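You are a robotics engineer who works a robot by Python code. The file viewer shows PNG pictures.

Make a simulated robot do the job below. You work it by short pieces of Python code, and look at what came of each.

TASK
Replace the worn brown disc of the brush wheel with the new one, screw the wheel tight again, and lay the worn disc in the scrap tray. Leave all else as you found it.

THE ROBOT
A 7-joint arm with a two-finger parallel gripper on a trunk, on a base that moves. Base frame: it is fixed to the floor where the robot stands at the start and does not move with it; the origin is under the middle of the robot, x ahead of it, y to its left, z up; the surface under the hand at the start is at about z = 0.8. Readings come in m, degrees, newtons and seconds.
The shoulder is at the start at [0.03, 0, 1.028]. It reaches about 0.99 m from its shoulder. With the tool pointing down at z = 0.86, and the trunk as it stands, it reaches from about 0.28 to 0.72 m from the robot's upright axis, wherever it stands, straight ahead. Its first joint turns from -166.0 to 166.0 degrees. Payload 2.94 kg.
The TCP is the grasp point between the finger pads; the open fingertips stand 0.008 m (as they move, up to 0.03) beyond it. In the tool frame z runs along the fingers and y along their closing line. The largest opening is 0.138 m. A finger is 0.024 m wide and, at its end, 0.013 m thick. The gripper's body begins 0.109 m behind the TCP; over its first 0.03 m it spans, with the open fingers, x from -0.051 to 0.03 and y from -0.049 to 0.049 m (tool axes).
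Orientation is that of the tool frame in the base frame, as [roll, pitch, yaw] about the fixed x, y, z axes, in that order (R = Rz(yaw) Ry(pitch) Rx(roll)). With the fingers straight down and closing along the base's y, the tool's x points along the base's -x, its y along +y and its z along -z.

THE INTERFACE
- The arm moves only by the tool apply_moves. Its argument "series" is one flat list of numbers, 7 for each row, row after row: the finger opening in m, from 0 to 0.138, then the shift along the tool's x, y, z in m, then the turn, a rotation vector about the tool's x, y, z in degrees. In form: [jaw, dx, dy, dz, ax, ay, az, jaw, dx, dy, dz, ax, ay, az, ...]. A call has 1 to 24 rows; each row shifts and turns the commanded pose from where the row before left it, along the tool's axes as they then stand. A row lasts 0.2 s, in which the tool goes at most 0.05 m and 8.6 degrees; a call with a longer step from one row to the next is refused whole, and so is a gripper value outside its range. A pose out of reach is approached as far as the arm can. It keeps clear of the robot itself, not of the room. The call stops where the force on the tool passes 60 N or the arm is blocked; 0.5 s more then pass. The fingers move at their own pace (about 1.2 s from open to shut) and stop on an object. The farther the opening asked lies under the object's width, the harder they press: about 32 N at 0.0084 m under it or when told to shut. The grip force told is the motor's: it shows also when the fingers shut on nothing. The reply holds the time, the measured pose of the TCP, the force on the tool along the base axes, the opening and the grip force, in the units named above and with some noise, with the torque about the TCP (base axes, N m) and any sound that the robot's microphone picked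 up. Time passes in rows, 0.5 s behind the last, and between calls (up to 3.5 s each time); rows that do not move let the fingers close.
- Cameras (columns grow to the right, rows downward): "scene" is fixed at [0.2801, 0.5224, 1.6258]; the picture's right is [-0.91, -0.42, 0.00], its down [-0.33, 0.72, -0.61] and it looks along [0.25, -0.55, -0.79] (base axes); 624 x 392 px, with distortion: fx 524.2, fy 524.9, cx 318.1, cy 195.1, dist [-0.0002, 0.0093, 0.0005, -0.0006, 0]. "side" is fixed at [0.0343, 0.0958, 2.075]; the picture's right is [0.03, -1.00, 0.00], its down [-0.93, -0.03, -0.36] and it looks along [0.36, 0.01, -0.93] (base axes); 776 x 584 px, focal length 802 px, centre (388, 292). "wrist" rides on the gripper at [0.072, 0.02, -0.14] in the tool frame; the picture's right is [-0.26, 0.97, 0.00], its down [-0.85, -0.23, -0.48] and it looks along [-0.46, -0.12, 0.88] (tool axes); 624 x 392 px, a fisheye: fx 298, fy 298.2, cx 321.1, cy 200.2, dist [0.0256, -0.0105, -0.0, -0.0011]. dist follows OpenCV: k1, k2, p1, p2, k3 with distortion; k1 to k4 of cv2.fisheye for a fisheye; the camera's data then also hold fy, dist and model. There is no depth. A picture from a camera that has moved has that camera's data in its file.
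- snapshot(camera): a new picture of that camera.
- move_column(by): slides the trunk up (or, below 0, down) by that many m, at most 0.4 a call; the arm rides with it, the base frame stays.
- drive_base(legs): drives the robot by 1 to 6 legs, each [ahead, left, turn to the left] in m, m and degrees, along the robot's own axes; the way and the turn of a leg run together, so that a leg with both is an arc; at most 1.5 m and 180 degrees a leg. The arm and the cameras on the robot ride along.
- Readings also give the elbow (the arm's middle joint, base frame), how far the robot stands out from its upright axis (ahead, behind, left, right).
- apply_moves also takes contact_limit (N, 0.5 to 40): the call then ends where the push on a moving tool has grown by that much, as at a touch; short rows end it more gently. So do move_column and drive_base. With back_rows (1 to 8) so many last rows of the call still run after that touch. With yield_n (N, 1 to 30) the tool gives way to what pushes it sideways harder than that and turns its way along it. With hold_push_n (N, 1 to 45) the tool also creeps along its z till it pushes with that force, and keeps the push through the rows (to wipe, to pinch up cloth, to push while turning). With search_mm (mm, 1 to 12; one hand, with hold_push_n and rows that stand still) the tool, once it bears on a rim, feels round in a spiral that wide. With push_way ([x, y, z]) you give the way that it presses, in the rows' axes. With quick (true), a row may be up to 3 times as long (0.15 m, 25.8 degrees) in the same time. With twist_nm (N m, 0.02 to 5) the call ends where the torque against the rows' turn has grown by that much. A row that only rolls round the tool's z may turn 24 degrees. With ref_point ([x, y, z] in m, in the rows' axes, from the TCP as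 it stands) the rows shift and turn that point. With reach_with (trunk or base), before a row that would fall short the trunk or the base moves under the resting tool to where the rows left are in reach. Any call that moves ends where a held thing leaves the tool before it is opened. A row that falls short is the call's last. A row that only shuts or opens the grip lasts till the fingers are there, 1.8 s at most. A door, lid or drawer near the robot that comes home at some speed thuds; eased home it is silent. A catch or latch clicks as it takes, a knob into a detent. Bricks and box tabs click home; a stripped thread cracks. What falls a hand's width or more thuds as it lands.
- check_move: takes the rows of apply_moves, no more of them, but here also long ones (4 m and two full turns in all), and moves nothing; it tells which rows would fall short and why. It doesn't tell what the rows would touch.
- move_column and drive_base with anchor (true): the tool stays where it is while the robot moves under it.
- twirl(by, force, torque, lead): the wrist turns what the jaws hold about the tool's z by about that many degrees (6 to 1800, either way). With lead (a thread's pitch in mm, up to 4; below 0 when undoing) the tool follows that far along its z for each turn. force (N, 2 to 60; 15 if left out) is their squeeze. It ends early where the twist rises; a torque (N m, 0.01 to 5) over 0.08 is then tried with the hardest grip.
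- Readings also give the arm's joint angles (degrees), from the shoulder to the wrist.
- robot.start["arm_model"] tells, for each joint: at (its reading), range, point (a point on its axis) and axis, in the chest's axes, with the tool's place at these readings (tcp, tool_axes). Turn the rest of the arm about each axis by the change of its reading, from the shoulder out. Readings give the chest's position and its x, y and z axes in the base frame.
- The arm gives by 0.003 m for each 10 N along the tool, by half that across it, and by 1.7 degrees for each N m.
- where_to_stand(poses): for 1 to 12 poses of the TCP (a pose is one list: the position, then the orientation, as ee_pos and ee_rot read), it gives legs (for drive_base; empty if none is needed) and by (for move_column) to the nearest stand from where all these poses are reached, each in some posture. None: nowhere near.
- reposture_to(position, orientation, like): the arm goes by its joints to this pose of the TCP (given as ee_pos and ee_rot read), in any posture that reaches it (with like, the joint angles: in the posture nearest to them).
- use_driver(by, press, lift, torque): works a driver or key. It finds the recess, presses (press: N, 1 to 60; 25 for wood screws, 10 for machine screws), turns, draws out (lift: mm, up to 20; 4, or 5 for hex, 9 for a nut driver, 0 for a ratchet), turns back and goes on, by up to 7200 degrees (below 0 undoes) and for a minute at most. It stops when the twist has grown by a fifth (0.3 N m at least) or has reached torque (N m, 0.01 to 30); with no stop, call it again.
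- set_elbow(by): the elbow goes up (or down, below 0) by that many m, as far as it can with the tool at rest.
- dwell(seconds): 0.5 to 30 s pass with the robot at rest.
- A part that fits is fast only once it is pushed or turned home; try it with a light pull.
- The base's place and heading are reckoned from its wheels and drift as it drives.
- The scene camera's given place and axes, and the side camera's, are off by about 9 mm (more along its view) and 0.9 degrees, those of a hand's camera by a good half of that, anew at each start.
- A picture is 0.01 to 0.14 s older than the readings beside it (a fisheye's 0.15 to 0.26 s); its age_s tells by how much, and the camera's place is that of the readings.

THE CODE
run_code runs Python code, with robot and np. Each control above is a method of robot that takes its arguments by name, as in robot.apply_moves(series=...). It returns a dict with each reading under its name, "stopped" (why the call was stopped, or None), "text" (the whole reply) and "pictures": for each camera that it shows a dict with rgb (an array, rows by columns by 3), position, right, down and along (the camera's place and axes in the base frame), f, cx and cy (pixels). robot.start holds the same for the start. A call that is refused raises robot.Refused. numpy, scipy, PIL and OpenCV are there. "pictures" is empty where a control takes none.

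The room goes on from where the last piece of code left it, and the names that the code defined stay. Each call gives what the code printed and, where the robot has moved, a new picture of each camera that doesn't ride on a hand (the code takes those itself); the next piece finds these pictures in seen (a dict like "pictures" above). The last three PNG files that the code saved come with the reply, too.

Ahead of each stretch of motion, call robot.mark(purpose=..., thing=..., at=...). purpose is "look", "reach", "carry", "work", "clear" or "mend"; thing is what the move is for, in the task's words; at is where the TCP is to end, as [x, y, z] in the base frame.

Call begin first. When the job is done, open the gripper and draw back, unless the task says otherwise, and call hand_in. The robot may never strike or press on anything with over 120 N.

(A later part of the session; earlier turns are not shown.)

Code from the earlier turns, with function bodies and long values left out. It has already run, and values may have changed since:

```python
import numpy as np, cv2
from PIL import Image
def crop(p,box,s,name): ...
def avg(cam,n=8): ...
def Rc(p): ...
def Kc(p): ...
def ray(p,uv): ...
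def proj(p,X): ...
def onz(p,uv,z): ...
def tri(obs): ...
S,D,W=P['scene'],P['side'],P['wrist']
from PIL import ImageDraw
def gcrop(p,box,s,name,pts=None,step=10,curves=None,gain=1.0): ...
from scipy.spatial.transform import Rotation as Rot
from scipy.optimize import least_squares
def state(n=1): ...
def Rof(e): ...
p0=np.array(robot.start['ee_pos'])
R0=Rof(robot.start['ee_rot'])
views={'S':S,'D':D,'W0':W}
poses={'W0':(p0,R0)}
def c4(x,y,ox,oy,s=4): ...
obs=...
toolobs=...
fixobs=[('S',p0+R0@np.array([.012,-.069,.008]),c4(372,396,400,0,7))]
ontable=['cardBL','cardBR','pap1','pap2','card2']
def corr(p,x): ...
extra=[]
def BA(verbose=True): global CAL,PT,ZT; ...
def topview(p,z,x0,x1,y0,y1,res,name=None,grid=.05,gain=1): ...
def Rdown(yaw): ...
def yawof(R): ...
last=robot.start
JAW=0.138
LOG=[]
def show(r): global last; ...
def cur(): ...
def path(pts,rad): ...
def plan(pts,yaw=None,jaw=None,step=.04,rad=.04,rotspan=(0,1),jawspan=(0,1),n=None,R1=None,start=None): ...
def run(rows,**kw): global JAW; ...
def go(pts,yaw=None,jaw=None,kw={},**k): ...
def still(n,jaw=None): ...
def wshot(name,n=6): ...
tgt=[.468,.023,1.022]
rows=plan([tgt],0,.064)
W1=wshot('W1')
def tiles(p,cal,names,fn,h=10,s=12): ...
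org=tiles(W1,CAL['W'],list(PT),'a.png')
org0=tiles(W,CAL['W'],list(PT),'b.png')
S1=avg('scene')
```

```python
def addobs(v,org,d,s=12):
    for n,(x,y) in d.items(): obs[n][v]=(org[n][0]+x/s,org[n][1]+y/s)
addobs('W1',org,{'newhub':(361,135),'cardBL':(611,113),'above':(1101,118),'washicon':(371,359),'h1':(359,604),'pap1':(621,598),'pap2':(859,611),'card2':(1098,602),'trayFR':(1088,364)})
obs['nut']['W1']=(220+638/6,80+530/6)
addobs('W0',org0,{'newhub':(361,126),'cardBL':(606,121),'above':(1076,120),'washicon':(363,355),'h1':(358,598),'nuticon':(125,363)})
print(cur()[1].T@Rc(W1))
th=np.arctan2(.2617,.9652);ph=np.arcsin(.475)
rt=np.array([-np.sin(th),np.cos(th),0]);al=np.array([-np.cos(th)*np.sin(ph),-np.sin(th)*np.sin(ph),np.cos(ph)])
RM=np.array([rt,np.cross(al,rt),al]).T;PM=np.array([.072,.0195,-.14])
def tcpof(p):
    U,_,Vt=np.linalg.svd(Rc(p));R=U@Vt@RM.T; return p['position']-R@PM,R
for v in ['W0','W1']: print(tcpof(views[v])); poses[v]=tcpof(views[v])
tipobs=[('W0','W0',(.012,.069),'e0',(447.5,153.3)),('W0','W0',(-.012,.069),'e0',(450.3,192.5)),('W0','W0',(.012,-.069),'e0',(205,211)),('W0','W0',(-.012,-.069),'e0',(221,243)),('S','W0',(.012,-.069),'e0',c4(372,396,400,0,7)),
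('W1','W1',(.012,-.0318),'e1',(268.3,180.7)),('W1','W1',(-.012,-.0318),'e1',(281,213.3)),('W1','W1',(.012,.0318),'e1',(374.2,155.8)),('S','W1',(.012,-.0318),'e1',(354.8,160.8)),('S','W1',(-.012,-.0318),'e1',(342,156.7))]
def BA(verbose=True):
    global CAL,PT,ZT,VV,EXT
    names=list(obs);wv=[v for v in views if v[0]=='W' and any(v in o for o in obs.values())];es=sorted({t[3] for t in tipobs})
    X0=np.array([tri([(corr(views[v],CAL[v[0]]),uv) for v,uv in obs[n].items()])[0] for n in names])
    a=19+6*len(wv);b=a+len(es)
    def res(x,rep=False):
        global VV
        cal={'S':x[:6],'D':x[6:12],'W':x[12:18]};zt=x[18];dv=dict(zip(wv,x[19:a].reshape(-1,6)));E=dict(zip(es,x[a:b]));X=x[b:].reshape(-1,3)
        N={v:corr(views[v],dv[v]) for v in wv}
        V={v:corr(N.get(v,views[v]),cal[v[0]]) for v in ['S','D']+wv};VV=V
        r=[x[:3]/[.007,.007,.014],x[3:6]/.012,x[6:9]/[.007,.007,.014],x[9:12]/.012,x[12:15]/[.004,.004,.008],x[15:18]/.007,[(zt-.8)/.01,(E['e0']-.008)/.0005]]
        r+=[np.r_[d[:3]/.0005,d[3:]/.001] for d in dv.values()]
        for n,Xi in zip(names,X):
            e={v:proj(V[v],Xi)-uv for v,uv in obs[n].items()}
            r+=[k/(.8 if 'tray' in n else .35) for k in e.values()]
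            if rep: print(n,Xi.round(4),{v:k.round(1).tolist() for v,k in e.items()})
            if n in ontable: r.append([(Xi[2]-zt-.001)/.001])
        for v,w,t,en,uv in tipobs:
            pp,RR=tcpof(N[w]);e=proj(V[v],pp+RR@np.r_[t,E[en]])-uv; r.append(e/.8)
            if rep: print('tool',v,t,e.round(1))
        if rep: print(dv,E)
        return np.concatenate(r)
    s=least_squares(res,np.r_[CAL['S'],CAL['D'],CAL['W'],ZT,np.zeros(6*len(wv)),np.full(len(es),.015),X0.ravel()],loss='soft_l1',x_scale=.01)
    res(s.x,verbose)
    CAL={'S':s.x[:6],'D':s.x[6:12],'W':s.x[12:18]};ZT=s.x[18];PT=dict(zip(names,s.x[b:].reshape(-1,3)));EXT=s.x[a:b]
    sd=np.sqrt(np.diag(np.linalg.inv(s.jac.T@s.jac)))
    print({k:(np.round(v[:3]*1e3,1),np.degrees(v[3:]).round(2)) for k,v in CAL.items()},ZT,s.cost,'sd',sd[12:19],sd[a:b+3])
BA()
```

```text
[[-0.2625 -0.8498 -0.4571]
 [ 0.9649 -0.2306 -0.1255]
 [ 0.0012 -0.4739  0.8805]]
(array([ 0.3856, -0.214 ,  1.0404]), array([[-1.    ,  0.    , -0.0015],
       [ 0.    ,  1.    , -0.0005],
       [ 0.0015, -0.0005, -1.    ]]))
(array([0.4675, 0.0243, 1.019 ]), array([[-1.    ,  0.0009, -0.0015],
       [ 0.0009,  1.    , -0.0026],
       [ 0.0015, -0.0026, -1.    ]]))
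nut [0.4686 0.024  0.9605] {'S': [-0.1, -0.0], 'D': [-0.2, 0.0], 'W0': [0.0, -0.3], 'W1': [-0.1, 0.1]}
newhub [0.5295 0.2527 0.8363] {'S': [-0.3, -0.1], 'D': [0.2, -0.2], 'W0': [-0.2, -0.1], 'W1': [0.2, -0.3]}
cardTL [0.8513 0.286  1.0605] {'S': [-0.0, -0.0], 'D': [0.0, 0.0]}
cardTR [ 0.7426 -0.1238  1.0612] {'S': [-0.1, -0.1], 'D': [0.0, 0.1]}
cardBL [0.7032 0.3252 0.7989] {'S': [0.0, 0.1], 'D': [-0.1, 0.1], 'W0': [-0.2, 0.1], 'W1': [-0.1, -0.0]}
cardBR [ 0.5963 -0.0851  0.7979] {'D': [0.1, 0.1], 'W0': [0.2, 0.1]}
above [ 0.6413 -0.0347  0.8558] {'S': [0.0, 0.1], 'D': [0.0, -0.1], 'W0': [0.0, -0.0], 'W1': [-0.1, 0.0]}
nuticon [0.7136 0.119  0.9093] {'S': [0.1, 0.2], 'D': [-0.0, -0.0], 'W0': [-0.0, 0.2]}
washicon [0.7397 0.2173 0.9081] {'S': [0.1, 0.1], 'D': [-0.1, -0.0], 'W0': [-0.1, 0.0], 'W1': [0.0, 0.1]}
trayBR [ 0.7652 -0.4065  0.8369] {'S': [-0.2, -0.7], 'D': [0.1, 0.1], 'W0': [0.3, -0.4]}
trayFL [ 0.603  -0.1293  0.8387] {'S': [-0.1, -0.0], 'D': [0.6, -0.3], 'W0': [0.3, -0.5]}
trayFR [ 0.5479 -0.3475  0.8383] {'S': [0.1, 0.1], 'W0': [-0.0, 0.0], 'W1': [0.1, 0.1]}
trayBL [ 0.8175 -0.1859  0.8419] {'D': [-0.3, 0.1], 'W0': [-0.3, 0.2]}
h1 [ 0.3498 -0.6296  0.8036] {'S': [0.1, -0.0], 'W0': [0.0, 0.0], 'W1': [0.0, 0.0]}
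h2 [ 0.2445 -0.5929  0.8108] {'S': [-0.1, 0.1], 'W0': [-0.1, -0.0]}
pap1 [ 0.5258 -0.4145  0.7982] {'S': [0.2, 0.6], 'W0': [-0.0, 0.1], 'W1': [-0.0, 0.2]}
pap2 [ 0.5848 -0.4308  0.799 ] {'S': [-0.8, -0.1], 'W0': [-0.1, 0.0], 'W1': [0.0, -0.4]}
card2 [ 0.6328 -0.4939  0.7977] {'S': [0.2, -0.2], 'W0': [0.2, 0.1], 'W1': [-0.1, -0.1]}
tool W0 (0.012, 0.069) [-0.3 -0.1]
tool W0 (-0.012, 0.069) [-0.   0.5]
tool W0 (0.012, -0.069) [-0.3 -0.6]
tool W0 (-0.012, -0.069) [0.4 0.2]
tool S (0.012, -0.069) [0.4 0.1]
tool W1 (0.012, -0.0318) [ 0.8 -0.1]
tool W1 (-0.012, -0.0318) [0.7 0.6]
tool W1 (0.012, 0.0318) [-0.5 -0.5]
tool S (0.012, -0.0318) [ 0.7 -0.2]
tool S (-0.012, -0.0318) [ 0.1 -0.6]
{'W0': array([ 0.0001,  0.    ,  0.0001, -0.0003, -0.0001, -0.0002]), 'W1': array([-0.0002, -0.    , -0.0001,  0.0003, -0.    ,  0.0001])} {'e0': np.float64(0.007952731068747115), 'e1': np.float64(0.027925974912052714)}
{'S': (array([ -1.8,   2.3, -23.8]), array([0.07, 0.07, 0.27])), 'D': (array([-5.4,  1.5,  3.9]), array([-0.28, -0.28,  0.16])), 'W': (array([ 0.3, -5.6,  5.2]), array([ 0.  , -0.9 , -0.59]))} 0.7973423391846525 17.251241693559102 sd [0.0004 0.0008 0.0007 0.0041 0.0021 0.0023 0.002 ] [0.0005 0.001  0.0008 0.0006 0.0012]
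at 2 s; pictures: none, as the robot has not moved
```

```python
def circ(c,r,z,n=72,a0=0,a1=360):
    a=np.radians(np.linspace(a0,a1,n,endpoint=False));return np.c_[c[0]+r*np.cos(a),c[1]+r*np.sin(a),np.full(n,z)]
AX=PT['nut'][:2].copy()
def zfor(p,uv,c,r):
    d=ray(p,uv);o=p['position'];a=d[:2]@d[:2];b=2*d[:2]@(o[:2]-c);cc=(o[:2]-c)@(o[:2]-c)-r*r
    t=(-b-np.sqrt(b*b-4*a*cc))/2/a;return o[2]+t*d[2]
def rsil(p,uv,c):
    d=ray(p,uv)[:2];d/=np.linalg.norm(d);e=c-p['position'][:2];return d[0]*e[1]-d[1]*e[0]
s7=lambda x,y:(270+x/7,140+y/7); w6=lambda x,y:(220+x/6,80+y/6); v6=lambda x,y:(440+x/6,60+y/6)
print('nut r',[rsil(VV['W1'],w6(*u),AX) for u in [(450,525),(829,525)]],[rsil(VV['S'],s7(*u),AX) for u in [(399,305),(583,305)]])
print('wash r',[rsil(VV['W1'],w6(*u),AX) for u in [(417,460),(860,465)]],[rsil(VV['S'],s7(*u),AX) for u in [(371,360),(605,360)]])
print('flange r',[rsil(VV['W1'],w6(*u),AX) for u in [(308,385),(966,390)]])
c=PT['newhub'][:2]; n7=lambda x,y:(180+x/7,255+y/7)
print('hub r',[rsil(VV['S'],n7(*u),c) for u in [(384,445),(593,435),(435,443),(543,437)]])
print('nut z',zfor(VV['S'],s7(490,378),AX,.0222),zfor(VV['S'],s7(490,410),AX,.0222),zfor(VV['W0'],v6(722,745),AX,.0222),zfor(VV['W0'],v6(678,725),AX,.0222))
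print('wash z',zfor(VV['S'],s7(488,440),AX,.028),zfor(VV['S'],s7(488,467),AX,.028),zfor(VV['W0'],v6(640,690),AX,.028),zfor(VV['W0'],v6(604,680),AX,.028))
print('hub bottom',zfor(VV['S'],s7(488,492),AX,.024),zfor(VV['W0'],v6(576,665),AX,.024),'new',zfor(VV['S'],n7(495,541),c,.024),zfor(VV['S'],n7(497,563),c,.024))
print('flange',zfor(VV['S'],s7(488,568),AX,.045),zfor(VV['W0'],v6(484,620),AX,.045),'new',zfor(VV['S'],n7(500,659),c,.045))
rings=[(.0222,.9605),(.0222,.9485),(.028,.9485),(.028,.9365),(.024,.9245),(.045,.921),(.098,.917)]
gcrop(S,(300,160,380,230),12,'a.png',curves=[proj(VV['S'],circ(AX,r,z)) for r,z in rings],gain=1.5)
gcrop(W,(510,120,610,210),11,'b.png',curves=[proj(VV['W0'],circ(AX,r,z)) for r,z in rings],gain=1.5)
gcrop(W1,(260,85,390,205),8,'c.png',curves=[proj(VV['W1'],circ(AX,r,z)) for r,z in rings],gain=1.5)
```

```text
nut r [np.float64(0.021008310403758876), np.float64(-0.02158396853891945)] [np.float64(-0.02169426635503971), np.float64(0.022099685762489968)]
wash r [np.float64(0.02661595885531699), np.float64(-0.026684152001296167)] [np.float64(-0.028264033342392997), np.float64(0.02847753507114062)]
flange r [np.float64(0.04098551296228384), np.float64(-0.04075838626108702)]
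hub r [np.float64(-0.022684123192512007), np.float64(0.024673594897131113), np.float64(-0.01146237084341295), np.float64(0.013089344524502666)]
nut z 0.9602547290619047 0.947815158724542 0.9598842282239257 0.9480015058407867
wash z 0.9436773581930079 0.9328443976495523 0.94197229698606 0.9321091764188449
hub bottom 0.917071927490303 0.9187715691370171 new 0.8335879977890911 0.8210372754404249
flange 0.9149386871970985 0.914573573942675 new 0.8154510604888343
at 2 s; pictures: a.png, b.png, c.png
```

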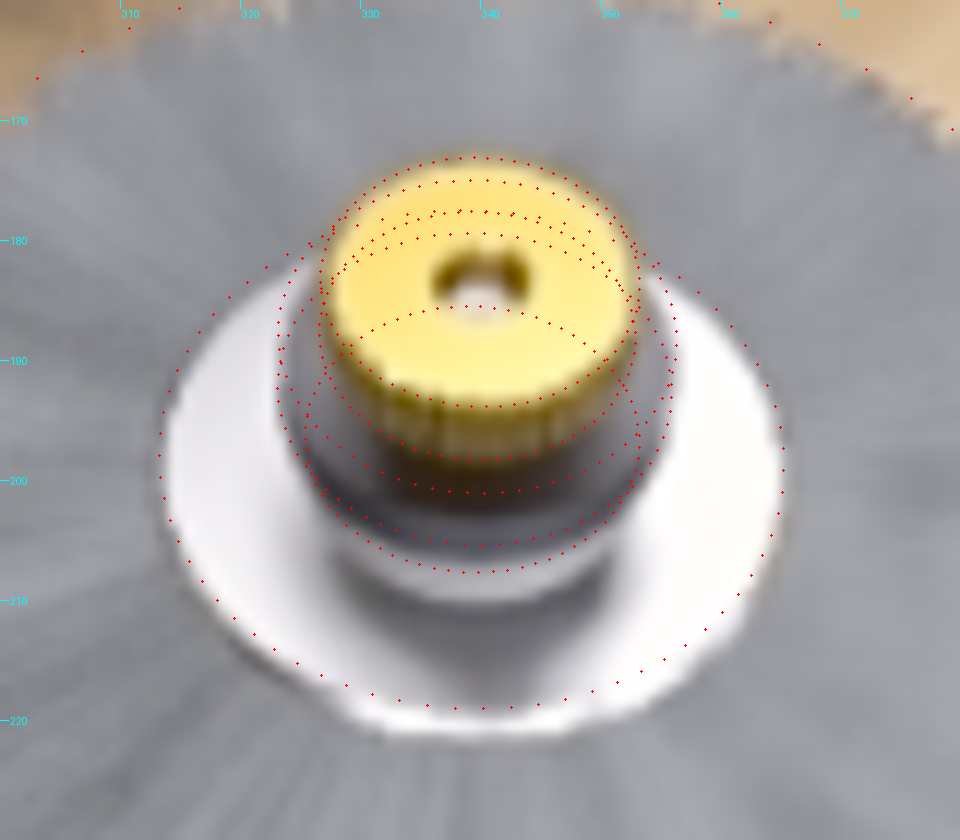

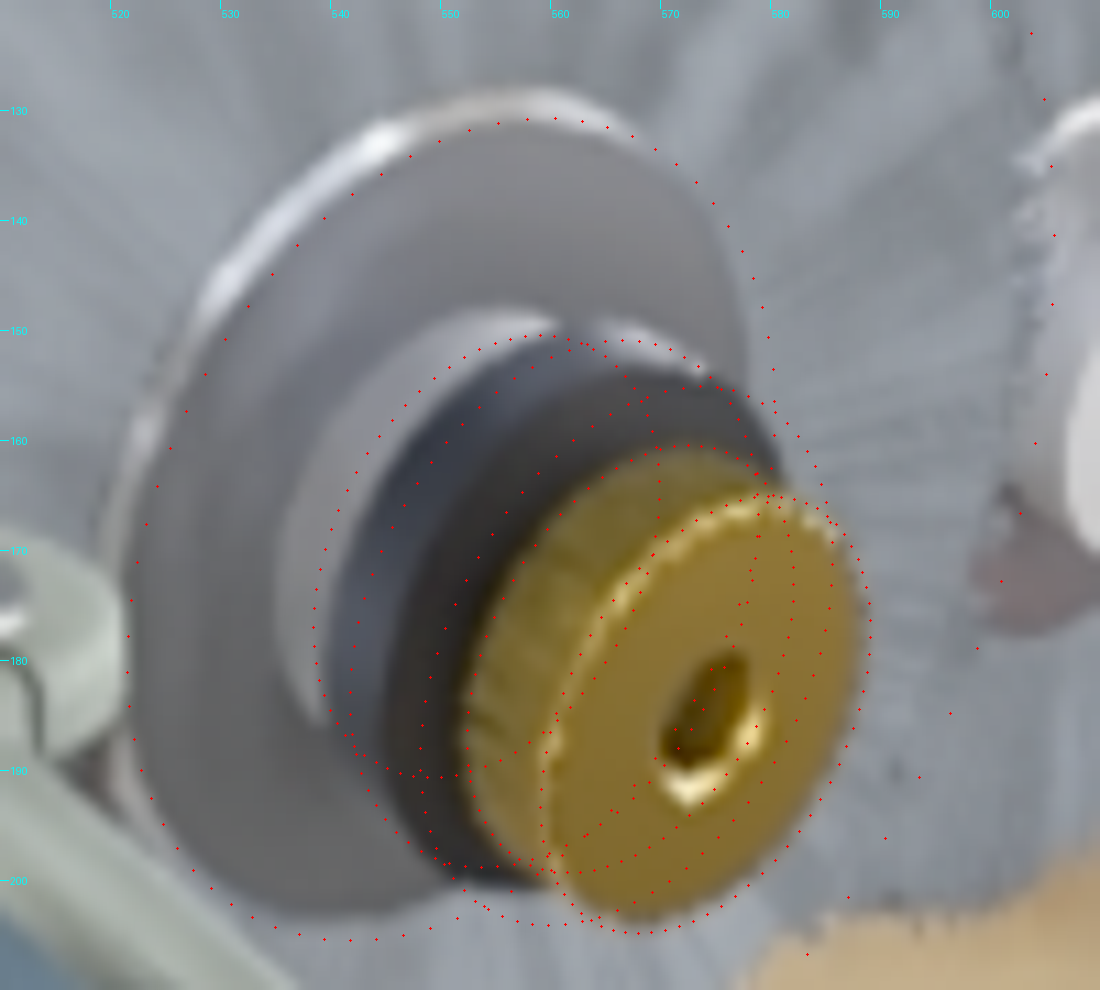

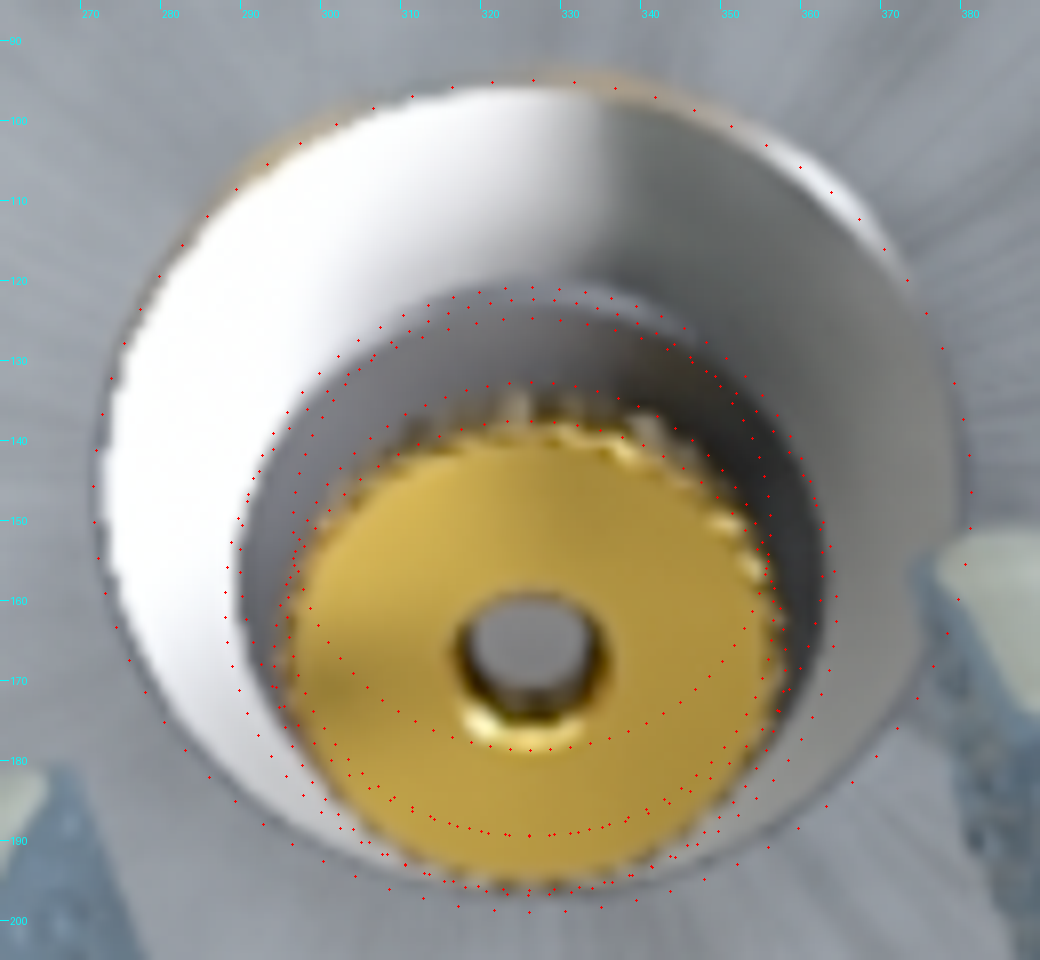

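```python
go([[AX[0],AX[1],.9765]],0,.064,step=.015)
W2=wshot('W2');print(tcpof(W2))
S2=avg('scene')
rings=[(.022,.9605),(.022,.948),(.028,.9425)]
gcrop(W2,(230,110,430,290),6,'a.png',curves=[proj(corr(W2,CAL['W']),circ(AX,r,z)) for r,z in rings])
gcrop(S2,(300,150,390,230),10,'b.png')
```

```text
t 3.9 pos [0.4695, 0.0232, 0.9779] yaw 0.0 z [ 0. -0. -1.] F [-0.1, 0.1, 0.4] T [-0.02, 0.0, 0.02] open 0.0634 0.1 j [-1.4, 12.2, 1.9, 103.7, -0.4, 64.1, 3.4] stop None
   > joints allow a turn about the tool's z of: [170.0, -180.0]
(array([0.4706, 0.0214, 0.9776]), array([[-1.    ,  0.0007,  0.0003],
       [ 0.0007,  1.    , -0.0003],
       [-0.0003, -0.0003, -1.    ]]))
at 4 s; pictures: scene, side, a.png, b.png
```

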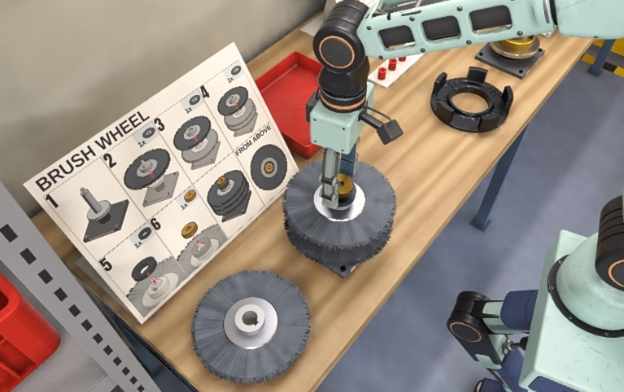

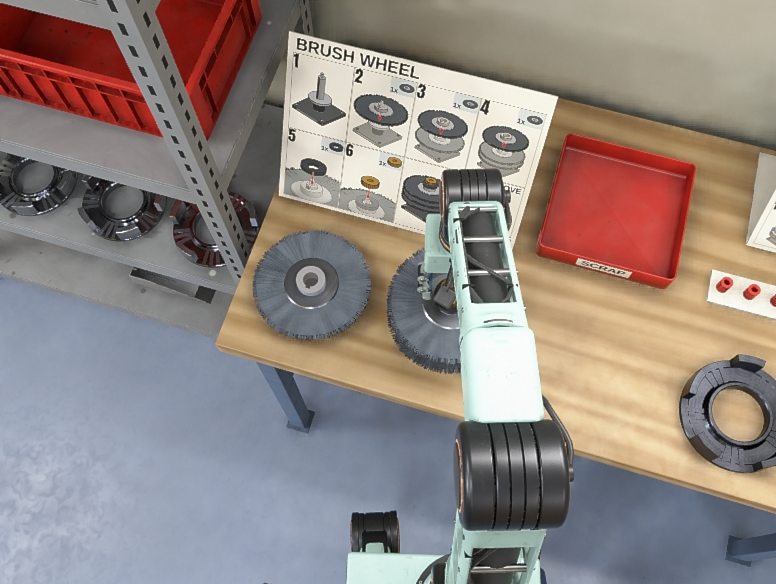

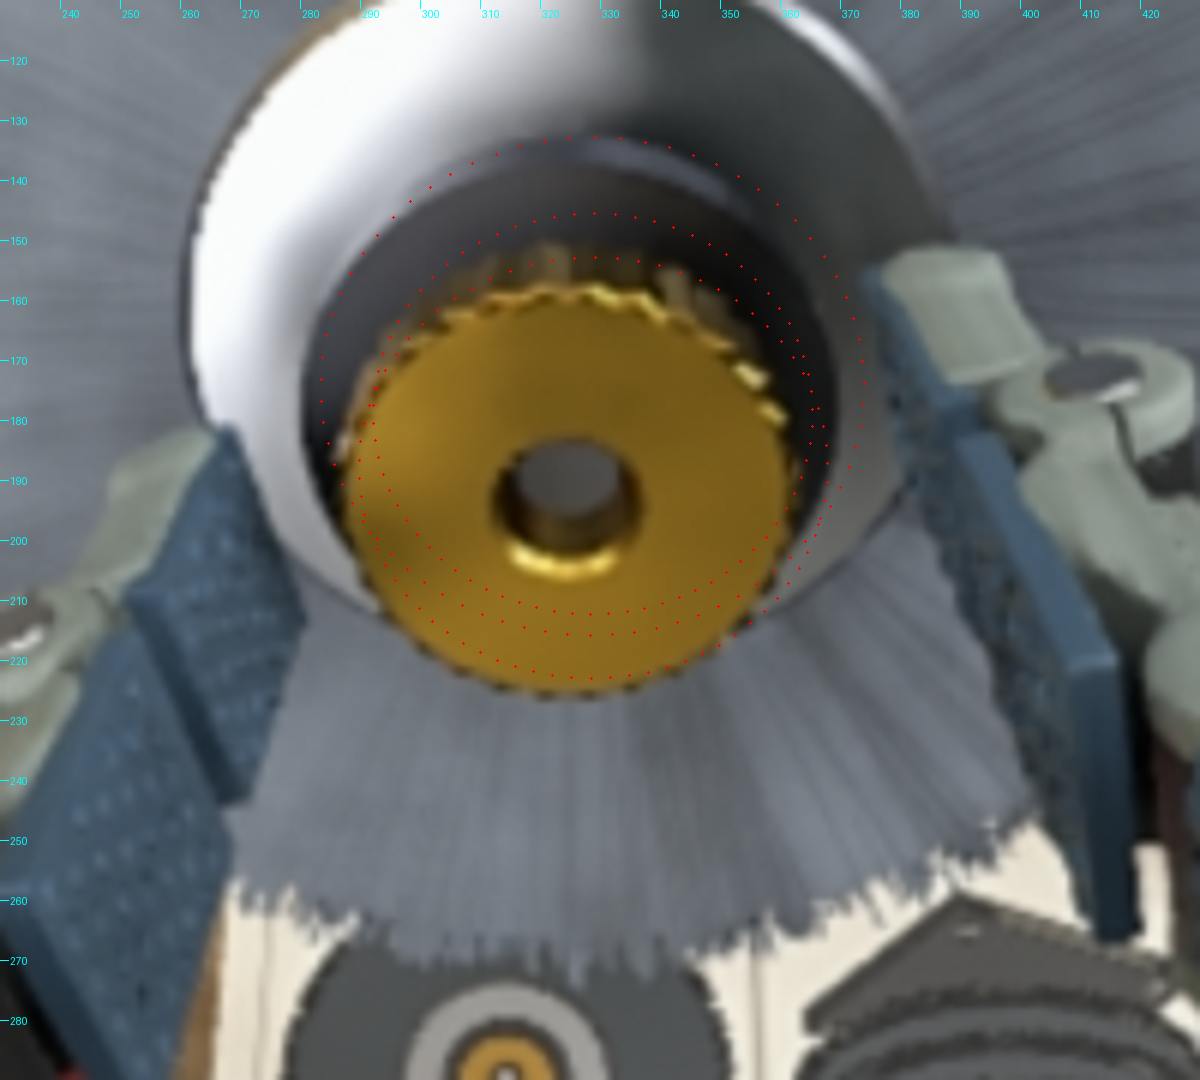

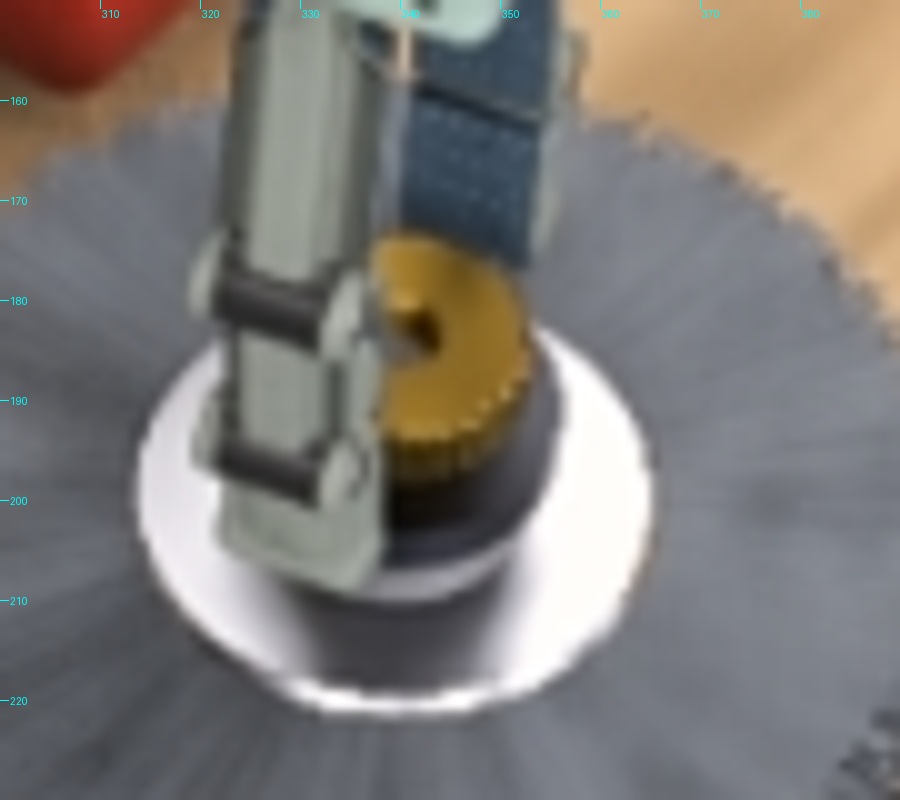

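```python
AM=robot.start['arm_model']
def FK(q):
    p=np.array(AM['tcp']);R=np.array(AM['tool_axes']).T
    for i in range(6,-1,-1):
        a=np.array(AM['axis'][i]);a/=np.linalg.norm(a);Q=Rot.from_rotvec(a*np.radians(q[i]-AM['at'][i])).as_matrix();o=np.array(AM['point'][i])
        p=o+Q@(p-o);R=Q@R
    return p,R
for r in [robot.start]+LOG:
    p,R=FK(r['joint angles']);print(p,R[:,2],round(yawof(R),2),r['chest position'],r['trunk travel left (down, up)'],r['ee_pos'],r['robot x, y, heading'])
from scipy.ndimage import map_coordinates
def camat(p,R,img=None,cal=True):
    q=dict(W if img is None else img);q['position']=p+R@PM;q['right'],q['down'],q['along']=(R@RM).T
    return corr(q,CAL['W']) if cal else q
def edgepts(cam,ch,c,r,z,sign,angs,w=.003):
    out=[]
    for a in np.radians(angs):
        rr=np.linspace(r-w,r+w,61);X=np.c_[c[0]+rr*np.cos(a),c[1]+rr*np.sin(a),np.full(61,z)];u=proj(cam,X)
        v=map_coordinates(ch,[u[:,1]-.5,u[:,0]-.5],order=3,prefilter=False,mode='nearest');g=np.gradient(v);g=np.abs(g) if sign==0 else g*sign
        i=g.argmax()
        if 2<i<58: out.append(u[i])
    return np.array(out)
def fitcirc(cam,ch,c,r,z,sign,angs=np.arange(0,360,5),free='z',w=.003):
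    c=np.array(c[:2],float)
    for it in range(3):
        U=edgepts(cam,ch,c,r,z,sign,angs,w if it==0 else min(w,.002))
        def f(x):
            X=onz(cam,U,x[2] if free=='z' else z);return np.hypot(*(X[:,:2]-x[:2]).T)-(x[2] if free=='r' else r)
        s=least_squares(f,[*c,z if free=='z' else r],loss='cauchy',f_scale=.0002,x_scale=.001);c=s.x[:2]
        if free=='z': z=s.x[2]
        elif free=='r': r=s.x[2]
    return c,r,z,np.median(np.abs(s.fun)),U
gold=lambda p:p['rgb'][...,0].astype(float)-p['rgb'][...,2]
grey=lambda p:p['rgb'].astype(float).mean(2)
Q0=np.array([.3855,-.2137,1.0395]);Q1=Q0+[.0819,.2363,-.0185];Q2=Q1+[.0012,-.0001,-.0432]
for v,Q in [('W1',Q1),('W2',Q2)]:
    cam=camat(Q,Rdown(0),views[v]);f=fitcirc(cam,gold(cam),AX,.0215,.9605,-1,np.arange(-110,110,4),free='r');print(v,Q,f[:4],f[0]-Q[:2],proj(cam,[*f[0],.9605]))
views['W0']=camat(Q0,Rdown(0),W,False);views['W1']=camat(Q1,Rdown(0),W1,False);views['W2']=camat(Q2,Rdown(0),W2,False)
org=tiles(views['W2'],CAL['W'],list(PT),'a.png')
```

```text
[ 0.3857 -0.2139  0.0128] [ 0.0011 -0.0003 -1.    ] 0.06 [-0.0008, 0.0011, 1.027] [-0.248, 0.206] [0.3861, -0.2133, 1.0402] [0.0021, 0.0009, 0.3]
[ 0.4672  0.0233 -0.0075] [-0.0015 -0.0008 -1.    ] -0.09 [-0.0007, 0.0011, 1.027] [-0.248, 0.206] [0.4674, 0.0241, 1.0197] [0.0021, 0.0009, 0.3]
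[ 0.4687  0.0236 -0.0494] [ 0.0002  0.0008 -1.    ] 0.03 [-0.0007, 0.0011, 1.027] [-0.248, 0.206] [0.4695, 0.0232, 0.9779] [0.0021, 0.0009, 0.3]
W1 [0.4674 0.0226 1.021 ] (array([0.4691, 0.0225]), np.float64(0.021563618826849852), 0.9605, np.float64(0.00013420593137556877)) [ 0.0017 -0.0001] [326.2415 167.858 ]
W2 [0.4686 0.0225 0.9778] (array([0.4687, 0.022 ]), np.float64(0.021068955827392037), 0.9605, np.float64(7.064942590749232e-05)) [ 0.0001 -0.0005] [324.5994 194.3458]
at 4 s; pictures: a.png
```

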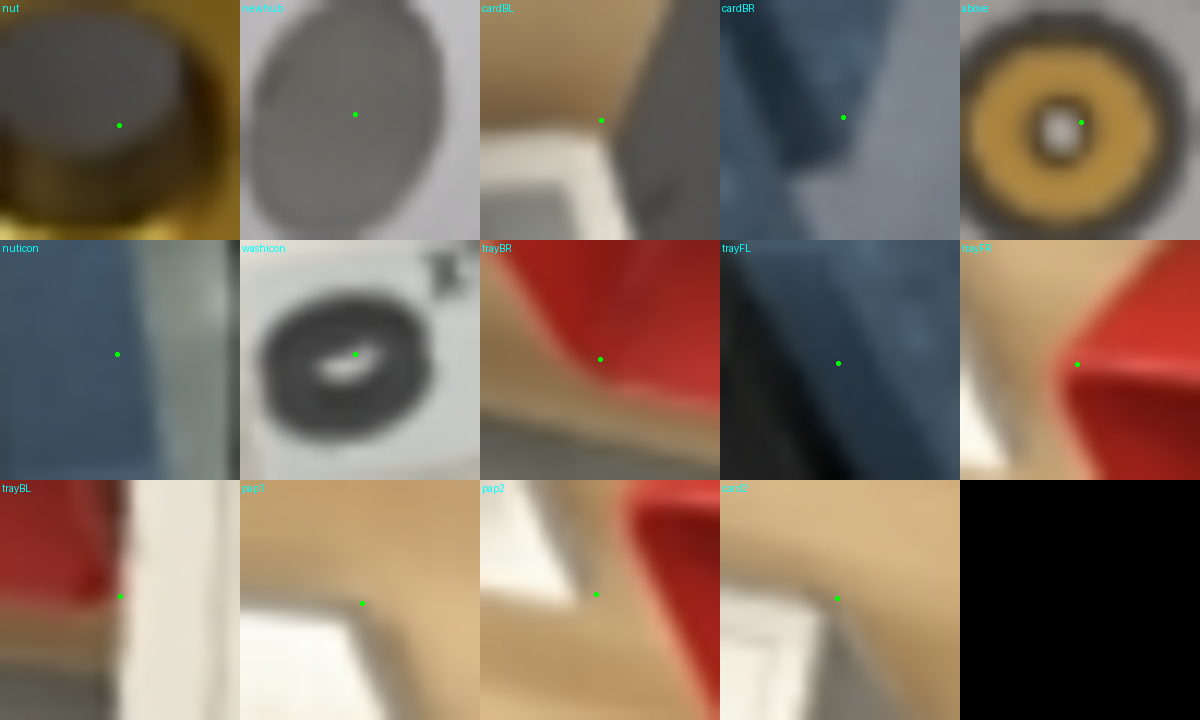

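```python
def est(r):
    p,R=FK(r['joint angles']);p=p+[0,0,r['chest position'][2]]
    p=.65*p+.35*np.array(r['ee_pos']);R=Rot.from_matrix(np.array([R,Rof(r['ee_rot'])])).mean().as_matrix()
    return p,R
def cur(): return est(last)
def wshot(name,n=6):
    p=avg('wrist',n); views[name]=camat(*cur(),p,False); poses[name]=cur(); return corr(views[name],CAL['W'])
addobs('W2',org,{'newhub':(346,121),'cardBL':(601,135),'above':(1061,132),'washicon':(346,366),'pap1':(344,621),'pap2':(580,607),'card2':(829,605),'trayFR':(1061,371)})
obs['nut']['W2']=(324.6,194.3);obs['nut']['W1']=(326.25,167.9)
for v,r in zip(['W0','W1','W2'],[robot.start]+LOG): views[v]=camat(*est(r),views[v],False)
BA()
print(tcpof(views['W2']))
```

```text
nut [0.4682 0.0233 0.9615] {'S': [-0.0, -0.0], 'D': [-0.1, 0.0], 'W0': [0.0, -0.3], 'W1': [-0.0, 0.2], 'W2': [-0.0, 0.0]}
newhub [0.529  0.251  0.8384] {'S': [-0.3, -0.1], 'D': [0.2, -0.2], 'W0': [-0.1, -0.1], 'W1': [0.1, -0.4], 'W2': [0.0, -0.0]}
cardTL [0.8487 0.284  1.062 ] {'S': [-0.0, -0.0], 'D': [0.0, 0.1]}
cardTR [ 0.7407 -0.1238  1.0621] {'S': [-0.1, -0.1], 'D': [0.0, 0.1]}
cardBL [0.7017 0.3232 0.802 ] {'S': [0.0, 0.0], 'D': [-0.2, -0.0], 'W0': [-0.0, 0.2], 'W1': [0.0, 0.1], 'W2': [-0.2, -0.3]}
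cardBR [ 0.5951 -0.0851  0.8007] {'D': [0.2, 0.1], 'W0': [0.2, 0.1]}
above [ 0.6401 -0.035   0.8577] {'S': [0.1, 0.1], 'D': [0.0, -0.1], 'W0': [-0.0, -0.1], 'W1': [-0.1, -0.1], 'W2': [0.1, 0.2]}
nuticon [0.712  0.118  0.9113] {'S': [0.1, 0.2], 'D': [-0.1, -0.0], 'W0': [-0.0, 0.2]}
washicon [0.7379 0.2158 0.9101] {'S': [0.1, 0.1], 'D': [-0.1, -0.0], 'W0': [-0.2, 0.0], 'W1': [-0.0, -0.0], 'W2': [0.0, 0.1]}
trayBR [ 0.7634 -0.4048  0.8391] {'S': [-0.1, -0.7], 'D': [0.1, 0.1], 'W0': [0.3, -0.4]}
trayFL [ 0.6022 -0.1291  0.8407] {'S': [-0.1, -0.0], 'D': [0.6, -0.3], 'W0': [0.3, -0.5]}
trayFR [ 0.5471 -0.3459  0.8403] {'S': [0.2, 0.0], 'W0': [-0.0, -0.1], 'W1': [0.1, 0.1], 'W2': [0.1, 0.1]}
trayBL [ 0.8152 -0.1853  0.8446] {'D': [-0.3, 0.1], 'W0': [-0.3, 0.2]}
h1 [ 0.3504 -0.6248  0.8064] {'S': [0.0, -0.0], 'W0': [0.0, -0.0], 'W1': [0.0, 0.1]}
h2 [ 0.2458 -0.5905  0.8117] {'S': [-0.2, 0.1], 'W0': [-0.1, -0.1]}
pap1 [ 0.5253 -0.4122  0.8014] {'S': [0.3, 0.3], 'W0': [-0.0, 0.3], 'W1': [-0.2, 0.5], 'W2': [0.3, -0.5]}
pap2 [ 0.5837 -0.4282  0.802 ] {'S': [-0.7, -0.2], 'W0': [-0.1, 0.1], 'W1': [-0.1, -0.3], 'W2': [0.2, -0.2]}
card2 [ 0.6316 -0.4911  0.8   ] {'S': [0.3, -0.1], 'W0': [0.3, 0.0], 'W1': [-0.0, -0.0], 'W2': [-0.2, 0.1]}
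tool W0 (0.012, 0.069) [-0.2 -0.1]
tool W0 (-0.012, 0.069) [-0.   0.5]
tool W0 (0.012, -0.069) [-0.3 -0.6]
tool W0 (-0.012, -0.069) [0.3 0.2]
tool S (0.012, -0.069) [0.3 0.2]
tool W1 (0.012, -0.0318) [ 0.8 -0.1]
tool W1 (-0.012, -0.0318) [0.7 0.6]
tool W1 (0.012, 0.0318) [-0.5 -0.6]
tool S (0.012, -0.0318) [ 0.6 -0.3]
tool S (-0.012, -0.0318) [-0.1 -0.7]
{'W0': array([ 0.0001,  0.0001, -0.0001, -0.0004, -0.    , -0.0002]), 'W1': array([-0.0002,  0.0002, -0.0001, -0.0001, -0.0005, -0.0003]), 'W2': array([ 0.    , -0.0002,  0.0002,  0.0005,  0.0003,  0.0004])} {'e0': np.float64(0.007954290379907575), 'e1': np.float64(0.02799026896517713)}
{'S': (array([  0.4,   1.6, -19.8]), array([ 0.1 , -0.02,  0.34])), 'D': (array([-3.8,  3.4,  8.4]), array([-0.19, -0.31,  0.17])), 'W': (array([ 0.3, -5.5,  5.3]), array([ 0.04, -0.89, -0.59]))} 0.8002829890109354 20.718928353691297 sd [0.0004 0.0007 0.0007 0.004  0.002  0.0022 0.0018] [0.0005 0.001  0.0006 0.0005 0.0011]
(array([0.469 , 0.0235, 0.9777]), array([[-1.    , -0.0003,  0.0001],
       [-0.0003,  1.    ,  0.0004],
       [-0.0001,  0.0004, -1.    ]]))
at 4 s; pictures: none, as the robot has not moved
```

```python
AX=PT['nut'][:2].copy()
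robot.mark(purpose='work',thing='knurled nut of the brush wheel',at=[.4682,.0233,.99])
r=show(robot.twirl(by=-90,force=25,torque=3.0,lead=-2.0))
W3=wshot('W3')
gcrop(W3,(0,0,624,392),2,'a.png',step=20)
gcrop(W3,(230,110,430,290),6,'b.png',curves=[proj(W3,circ(AX,.0215,.9615))])
```

```text
t 8.3 pos [0.4684, 0.0232, 0.978] yaw 89.8 z [-0.  0. -1.] F [-0.5, 0.5, 0.4] T [-0.01, 0.0, -0.04] open 0.0648 0.1 j [7.4, 12.2, 12.1, 104.0, -2.9, 64.1, -84.2] stop None
   > mean force: [-0.38, 0.3, -0.04]
   > fingers rolled: -90.0
   > strokes: 2
at 8 s; pictures: scene, side, a.png, b.png
```

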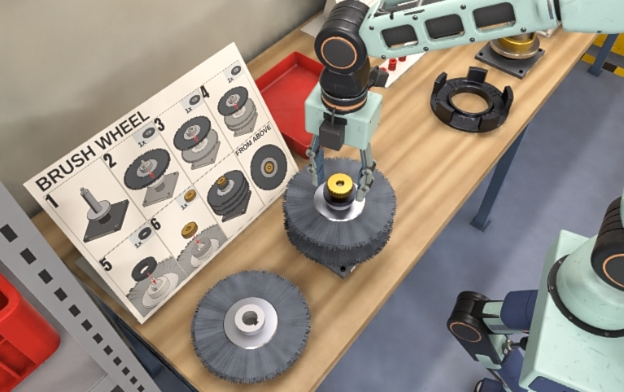

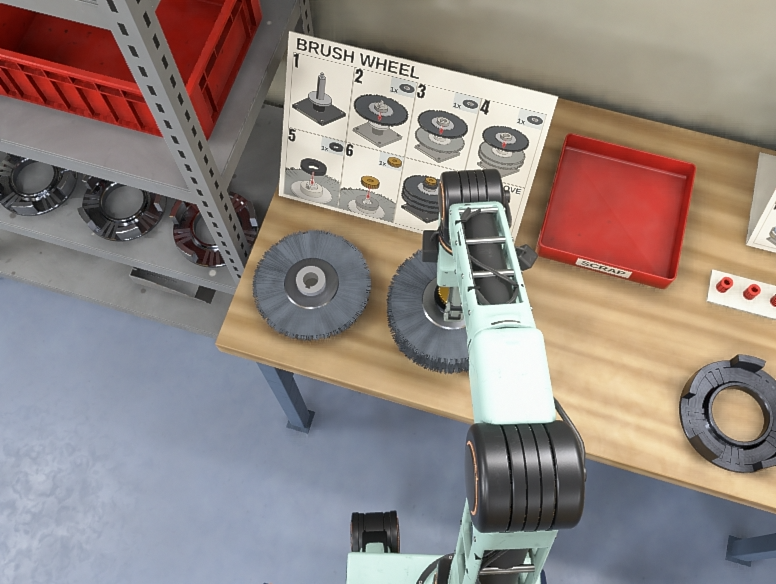

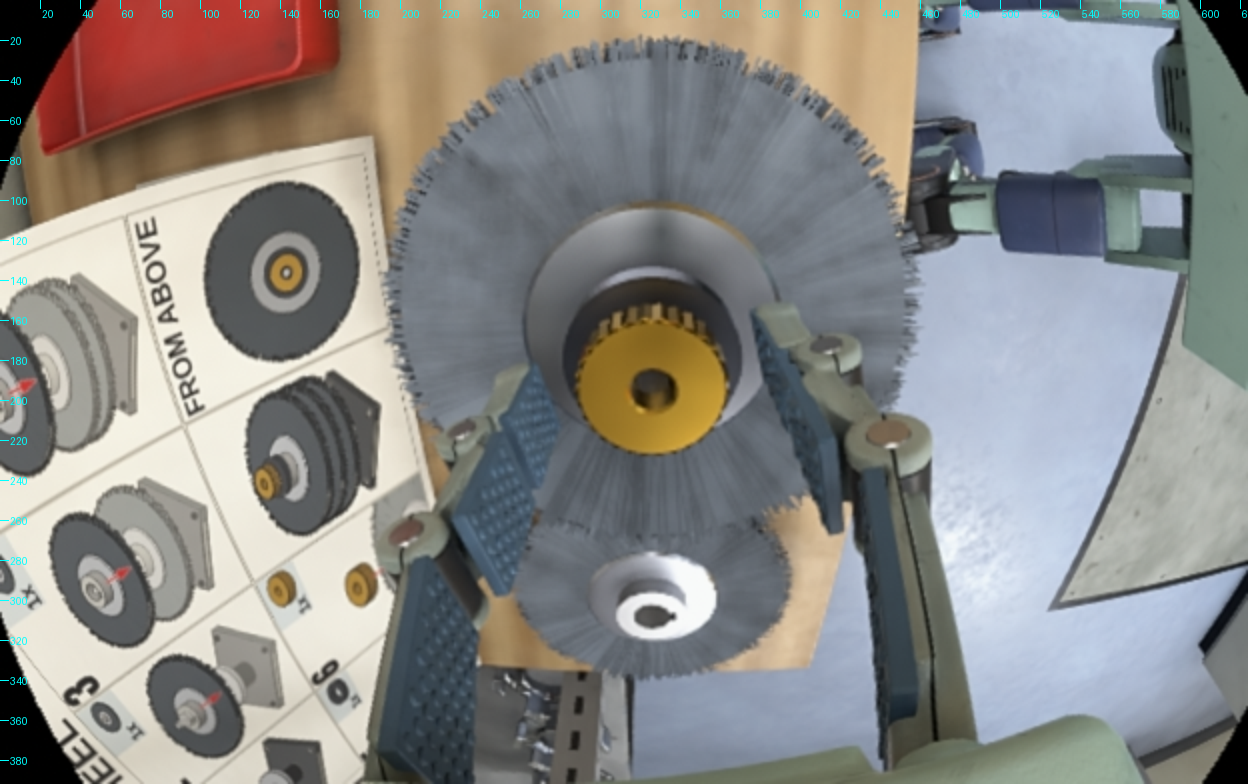

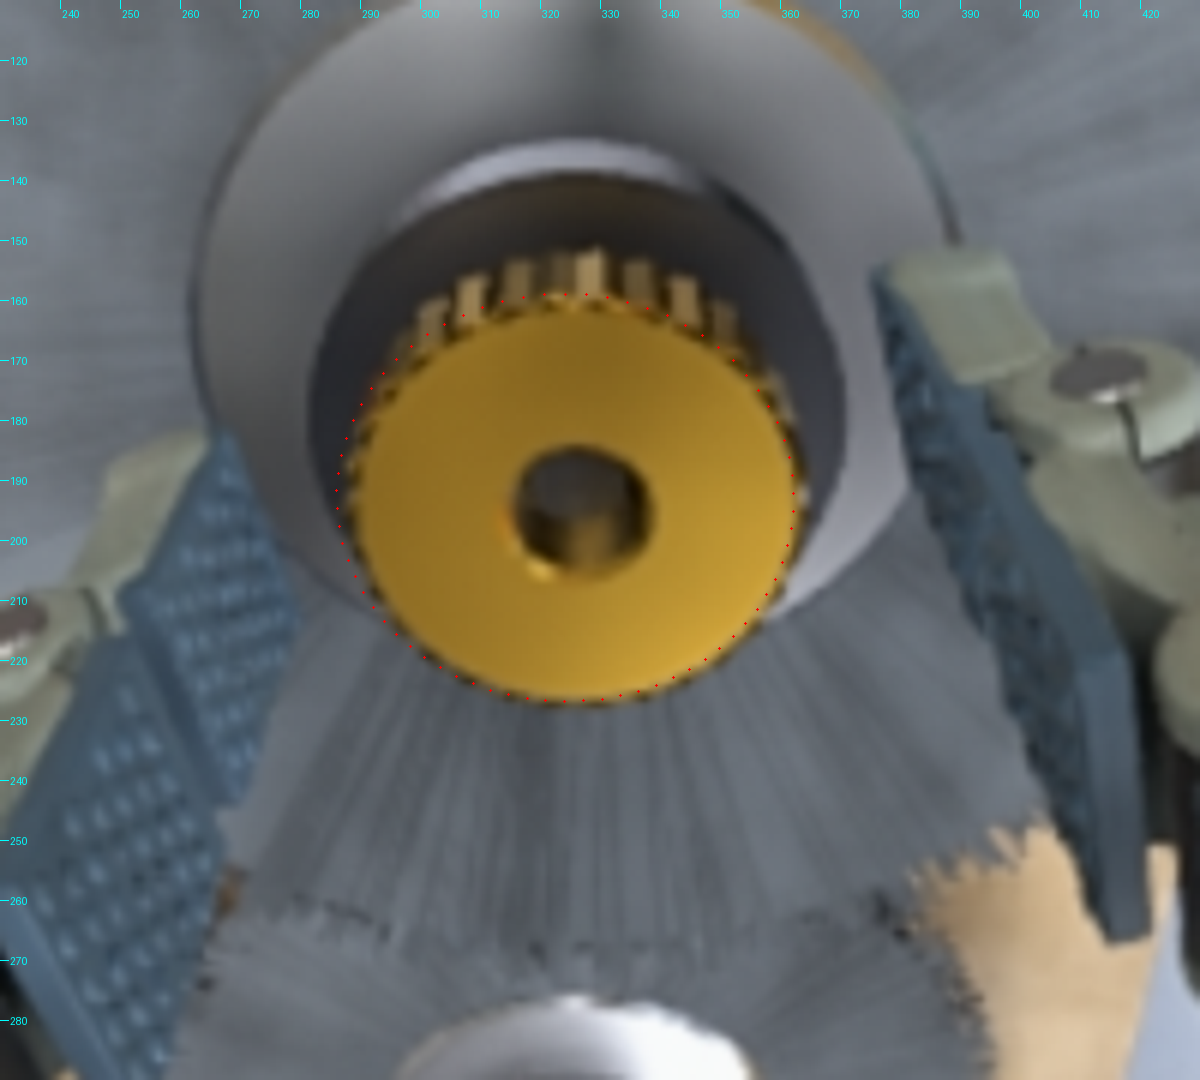

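```python
org3=tiles(views['W3'],CAL['W'],list(PT),'c.png')
f=fitcirc(W3,gold(W3),AX,.0215,.962,-1,np.arange(-20,200,4),free='r');print(f[:4],cur()[0],proj(W3,[*f[0],.962]))
S3=avg('scene')
r=show(robot.twirl(by=-900,force=20,torque=3.0,lead=-2.0))
W4=wshot('W4');S4=avg('scene')
gcrop(np.hstack([s['rgb'][150:230,300:380] for s in (S,S3,S4)]),(0,0,240,80),6,'a.png')
gcrop(W4,(230,110,430,290),6,'b.png',curves=[proj(W4,circ(AX,.0215,.9615))])
```

```text
(array([0.4672, 0.0239]), np.float64(0.02089814121822486), 0.962, np.float64(6.254089183515416e-05)) [0.4675 0.0235 0.9777] [326.1337 195.89  ]
t 42.3 pos [0.4668, 0.0225, 0.9856] yaw 90.6 z [-0.0104 -0.0088 -0.9999] F [-0.6, 0.0, -0.4] T [0.03, 0.01, 0.0] open 0.0648 0.0 j [6.7, 12.3, 11.5, 102.7, -3.2, 65.9, -84.6] stop None
   > mean force: [-0.2, 0.05, -2.1]
   > fingers rolled: -900.0
   > strokes: 6
at 42 s; pictures: scene, side, c.png, a.png, b.png
```

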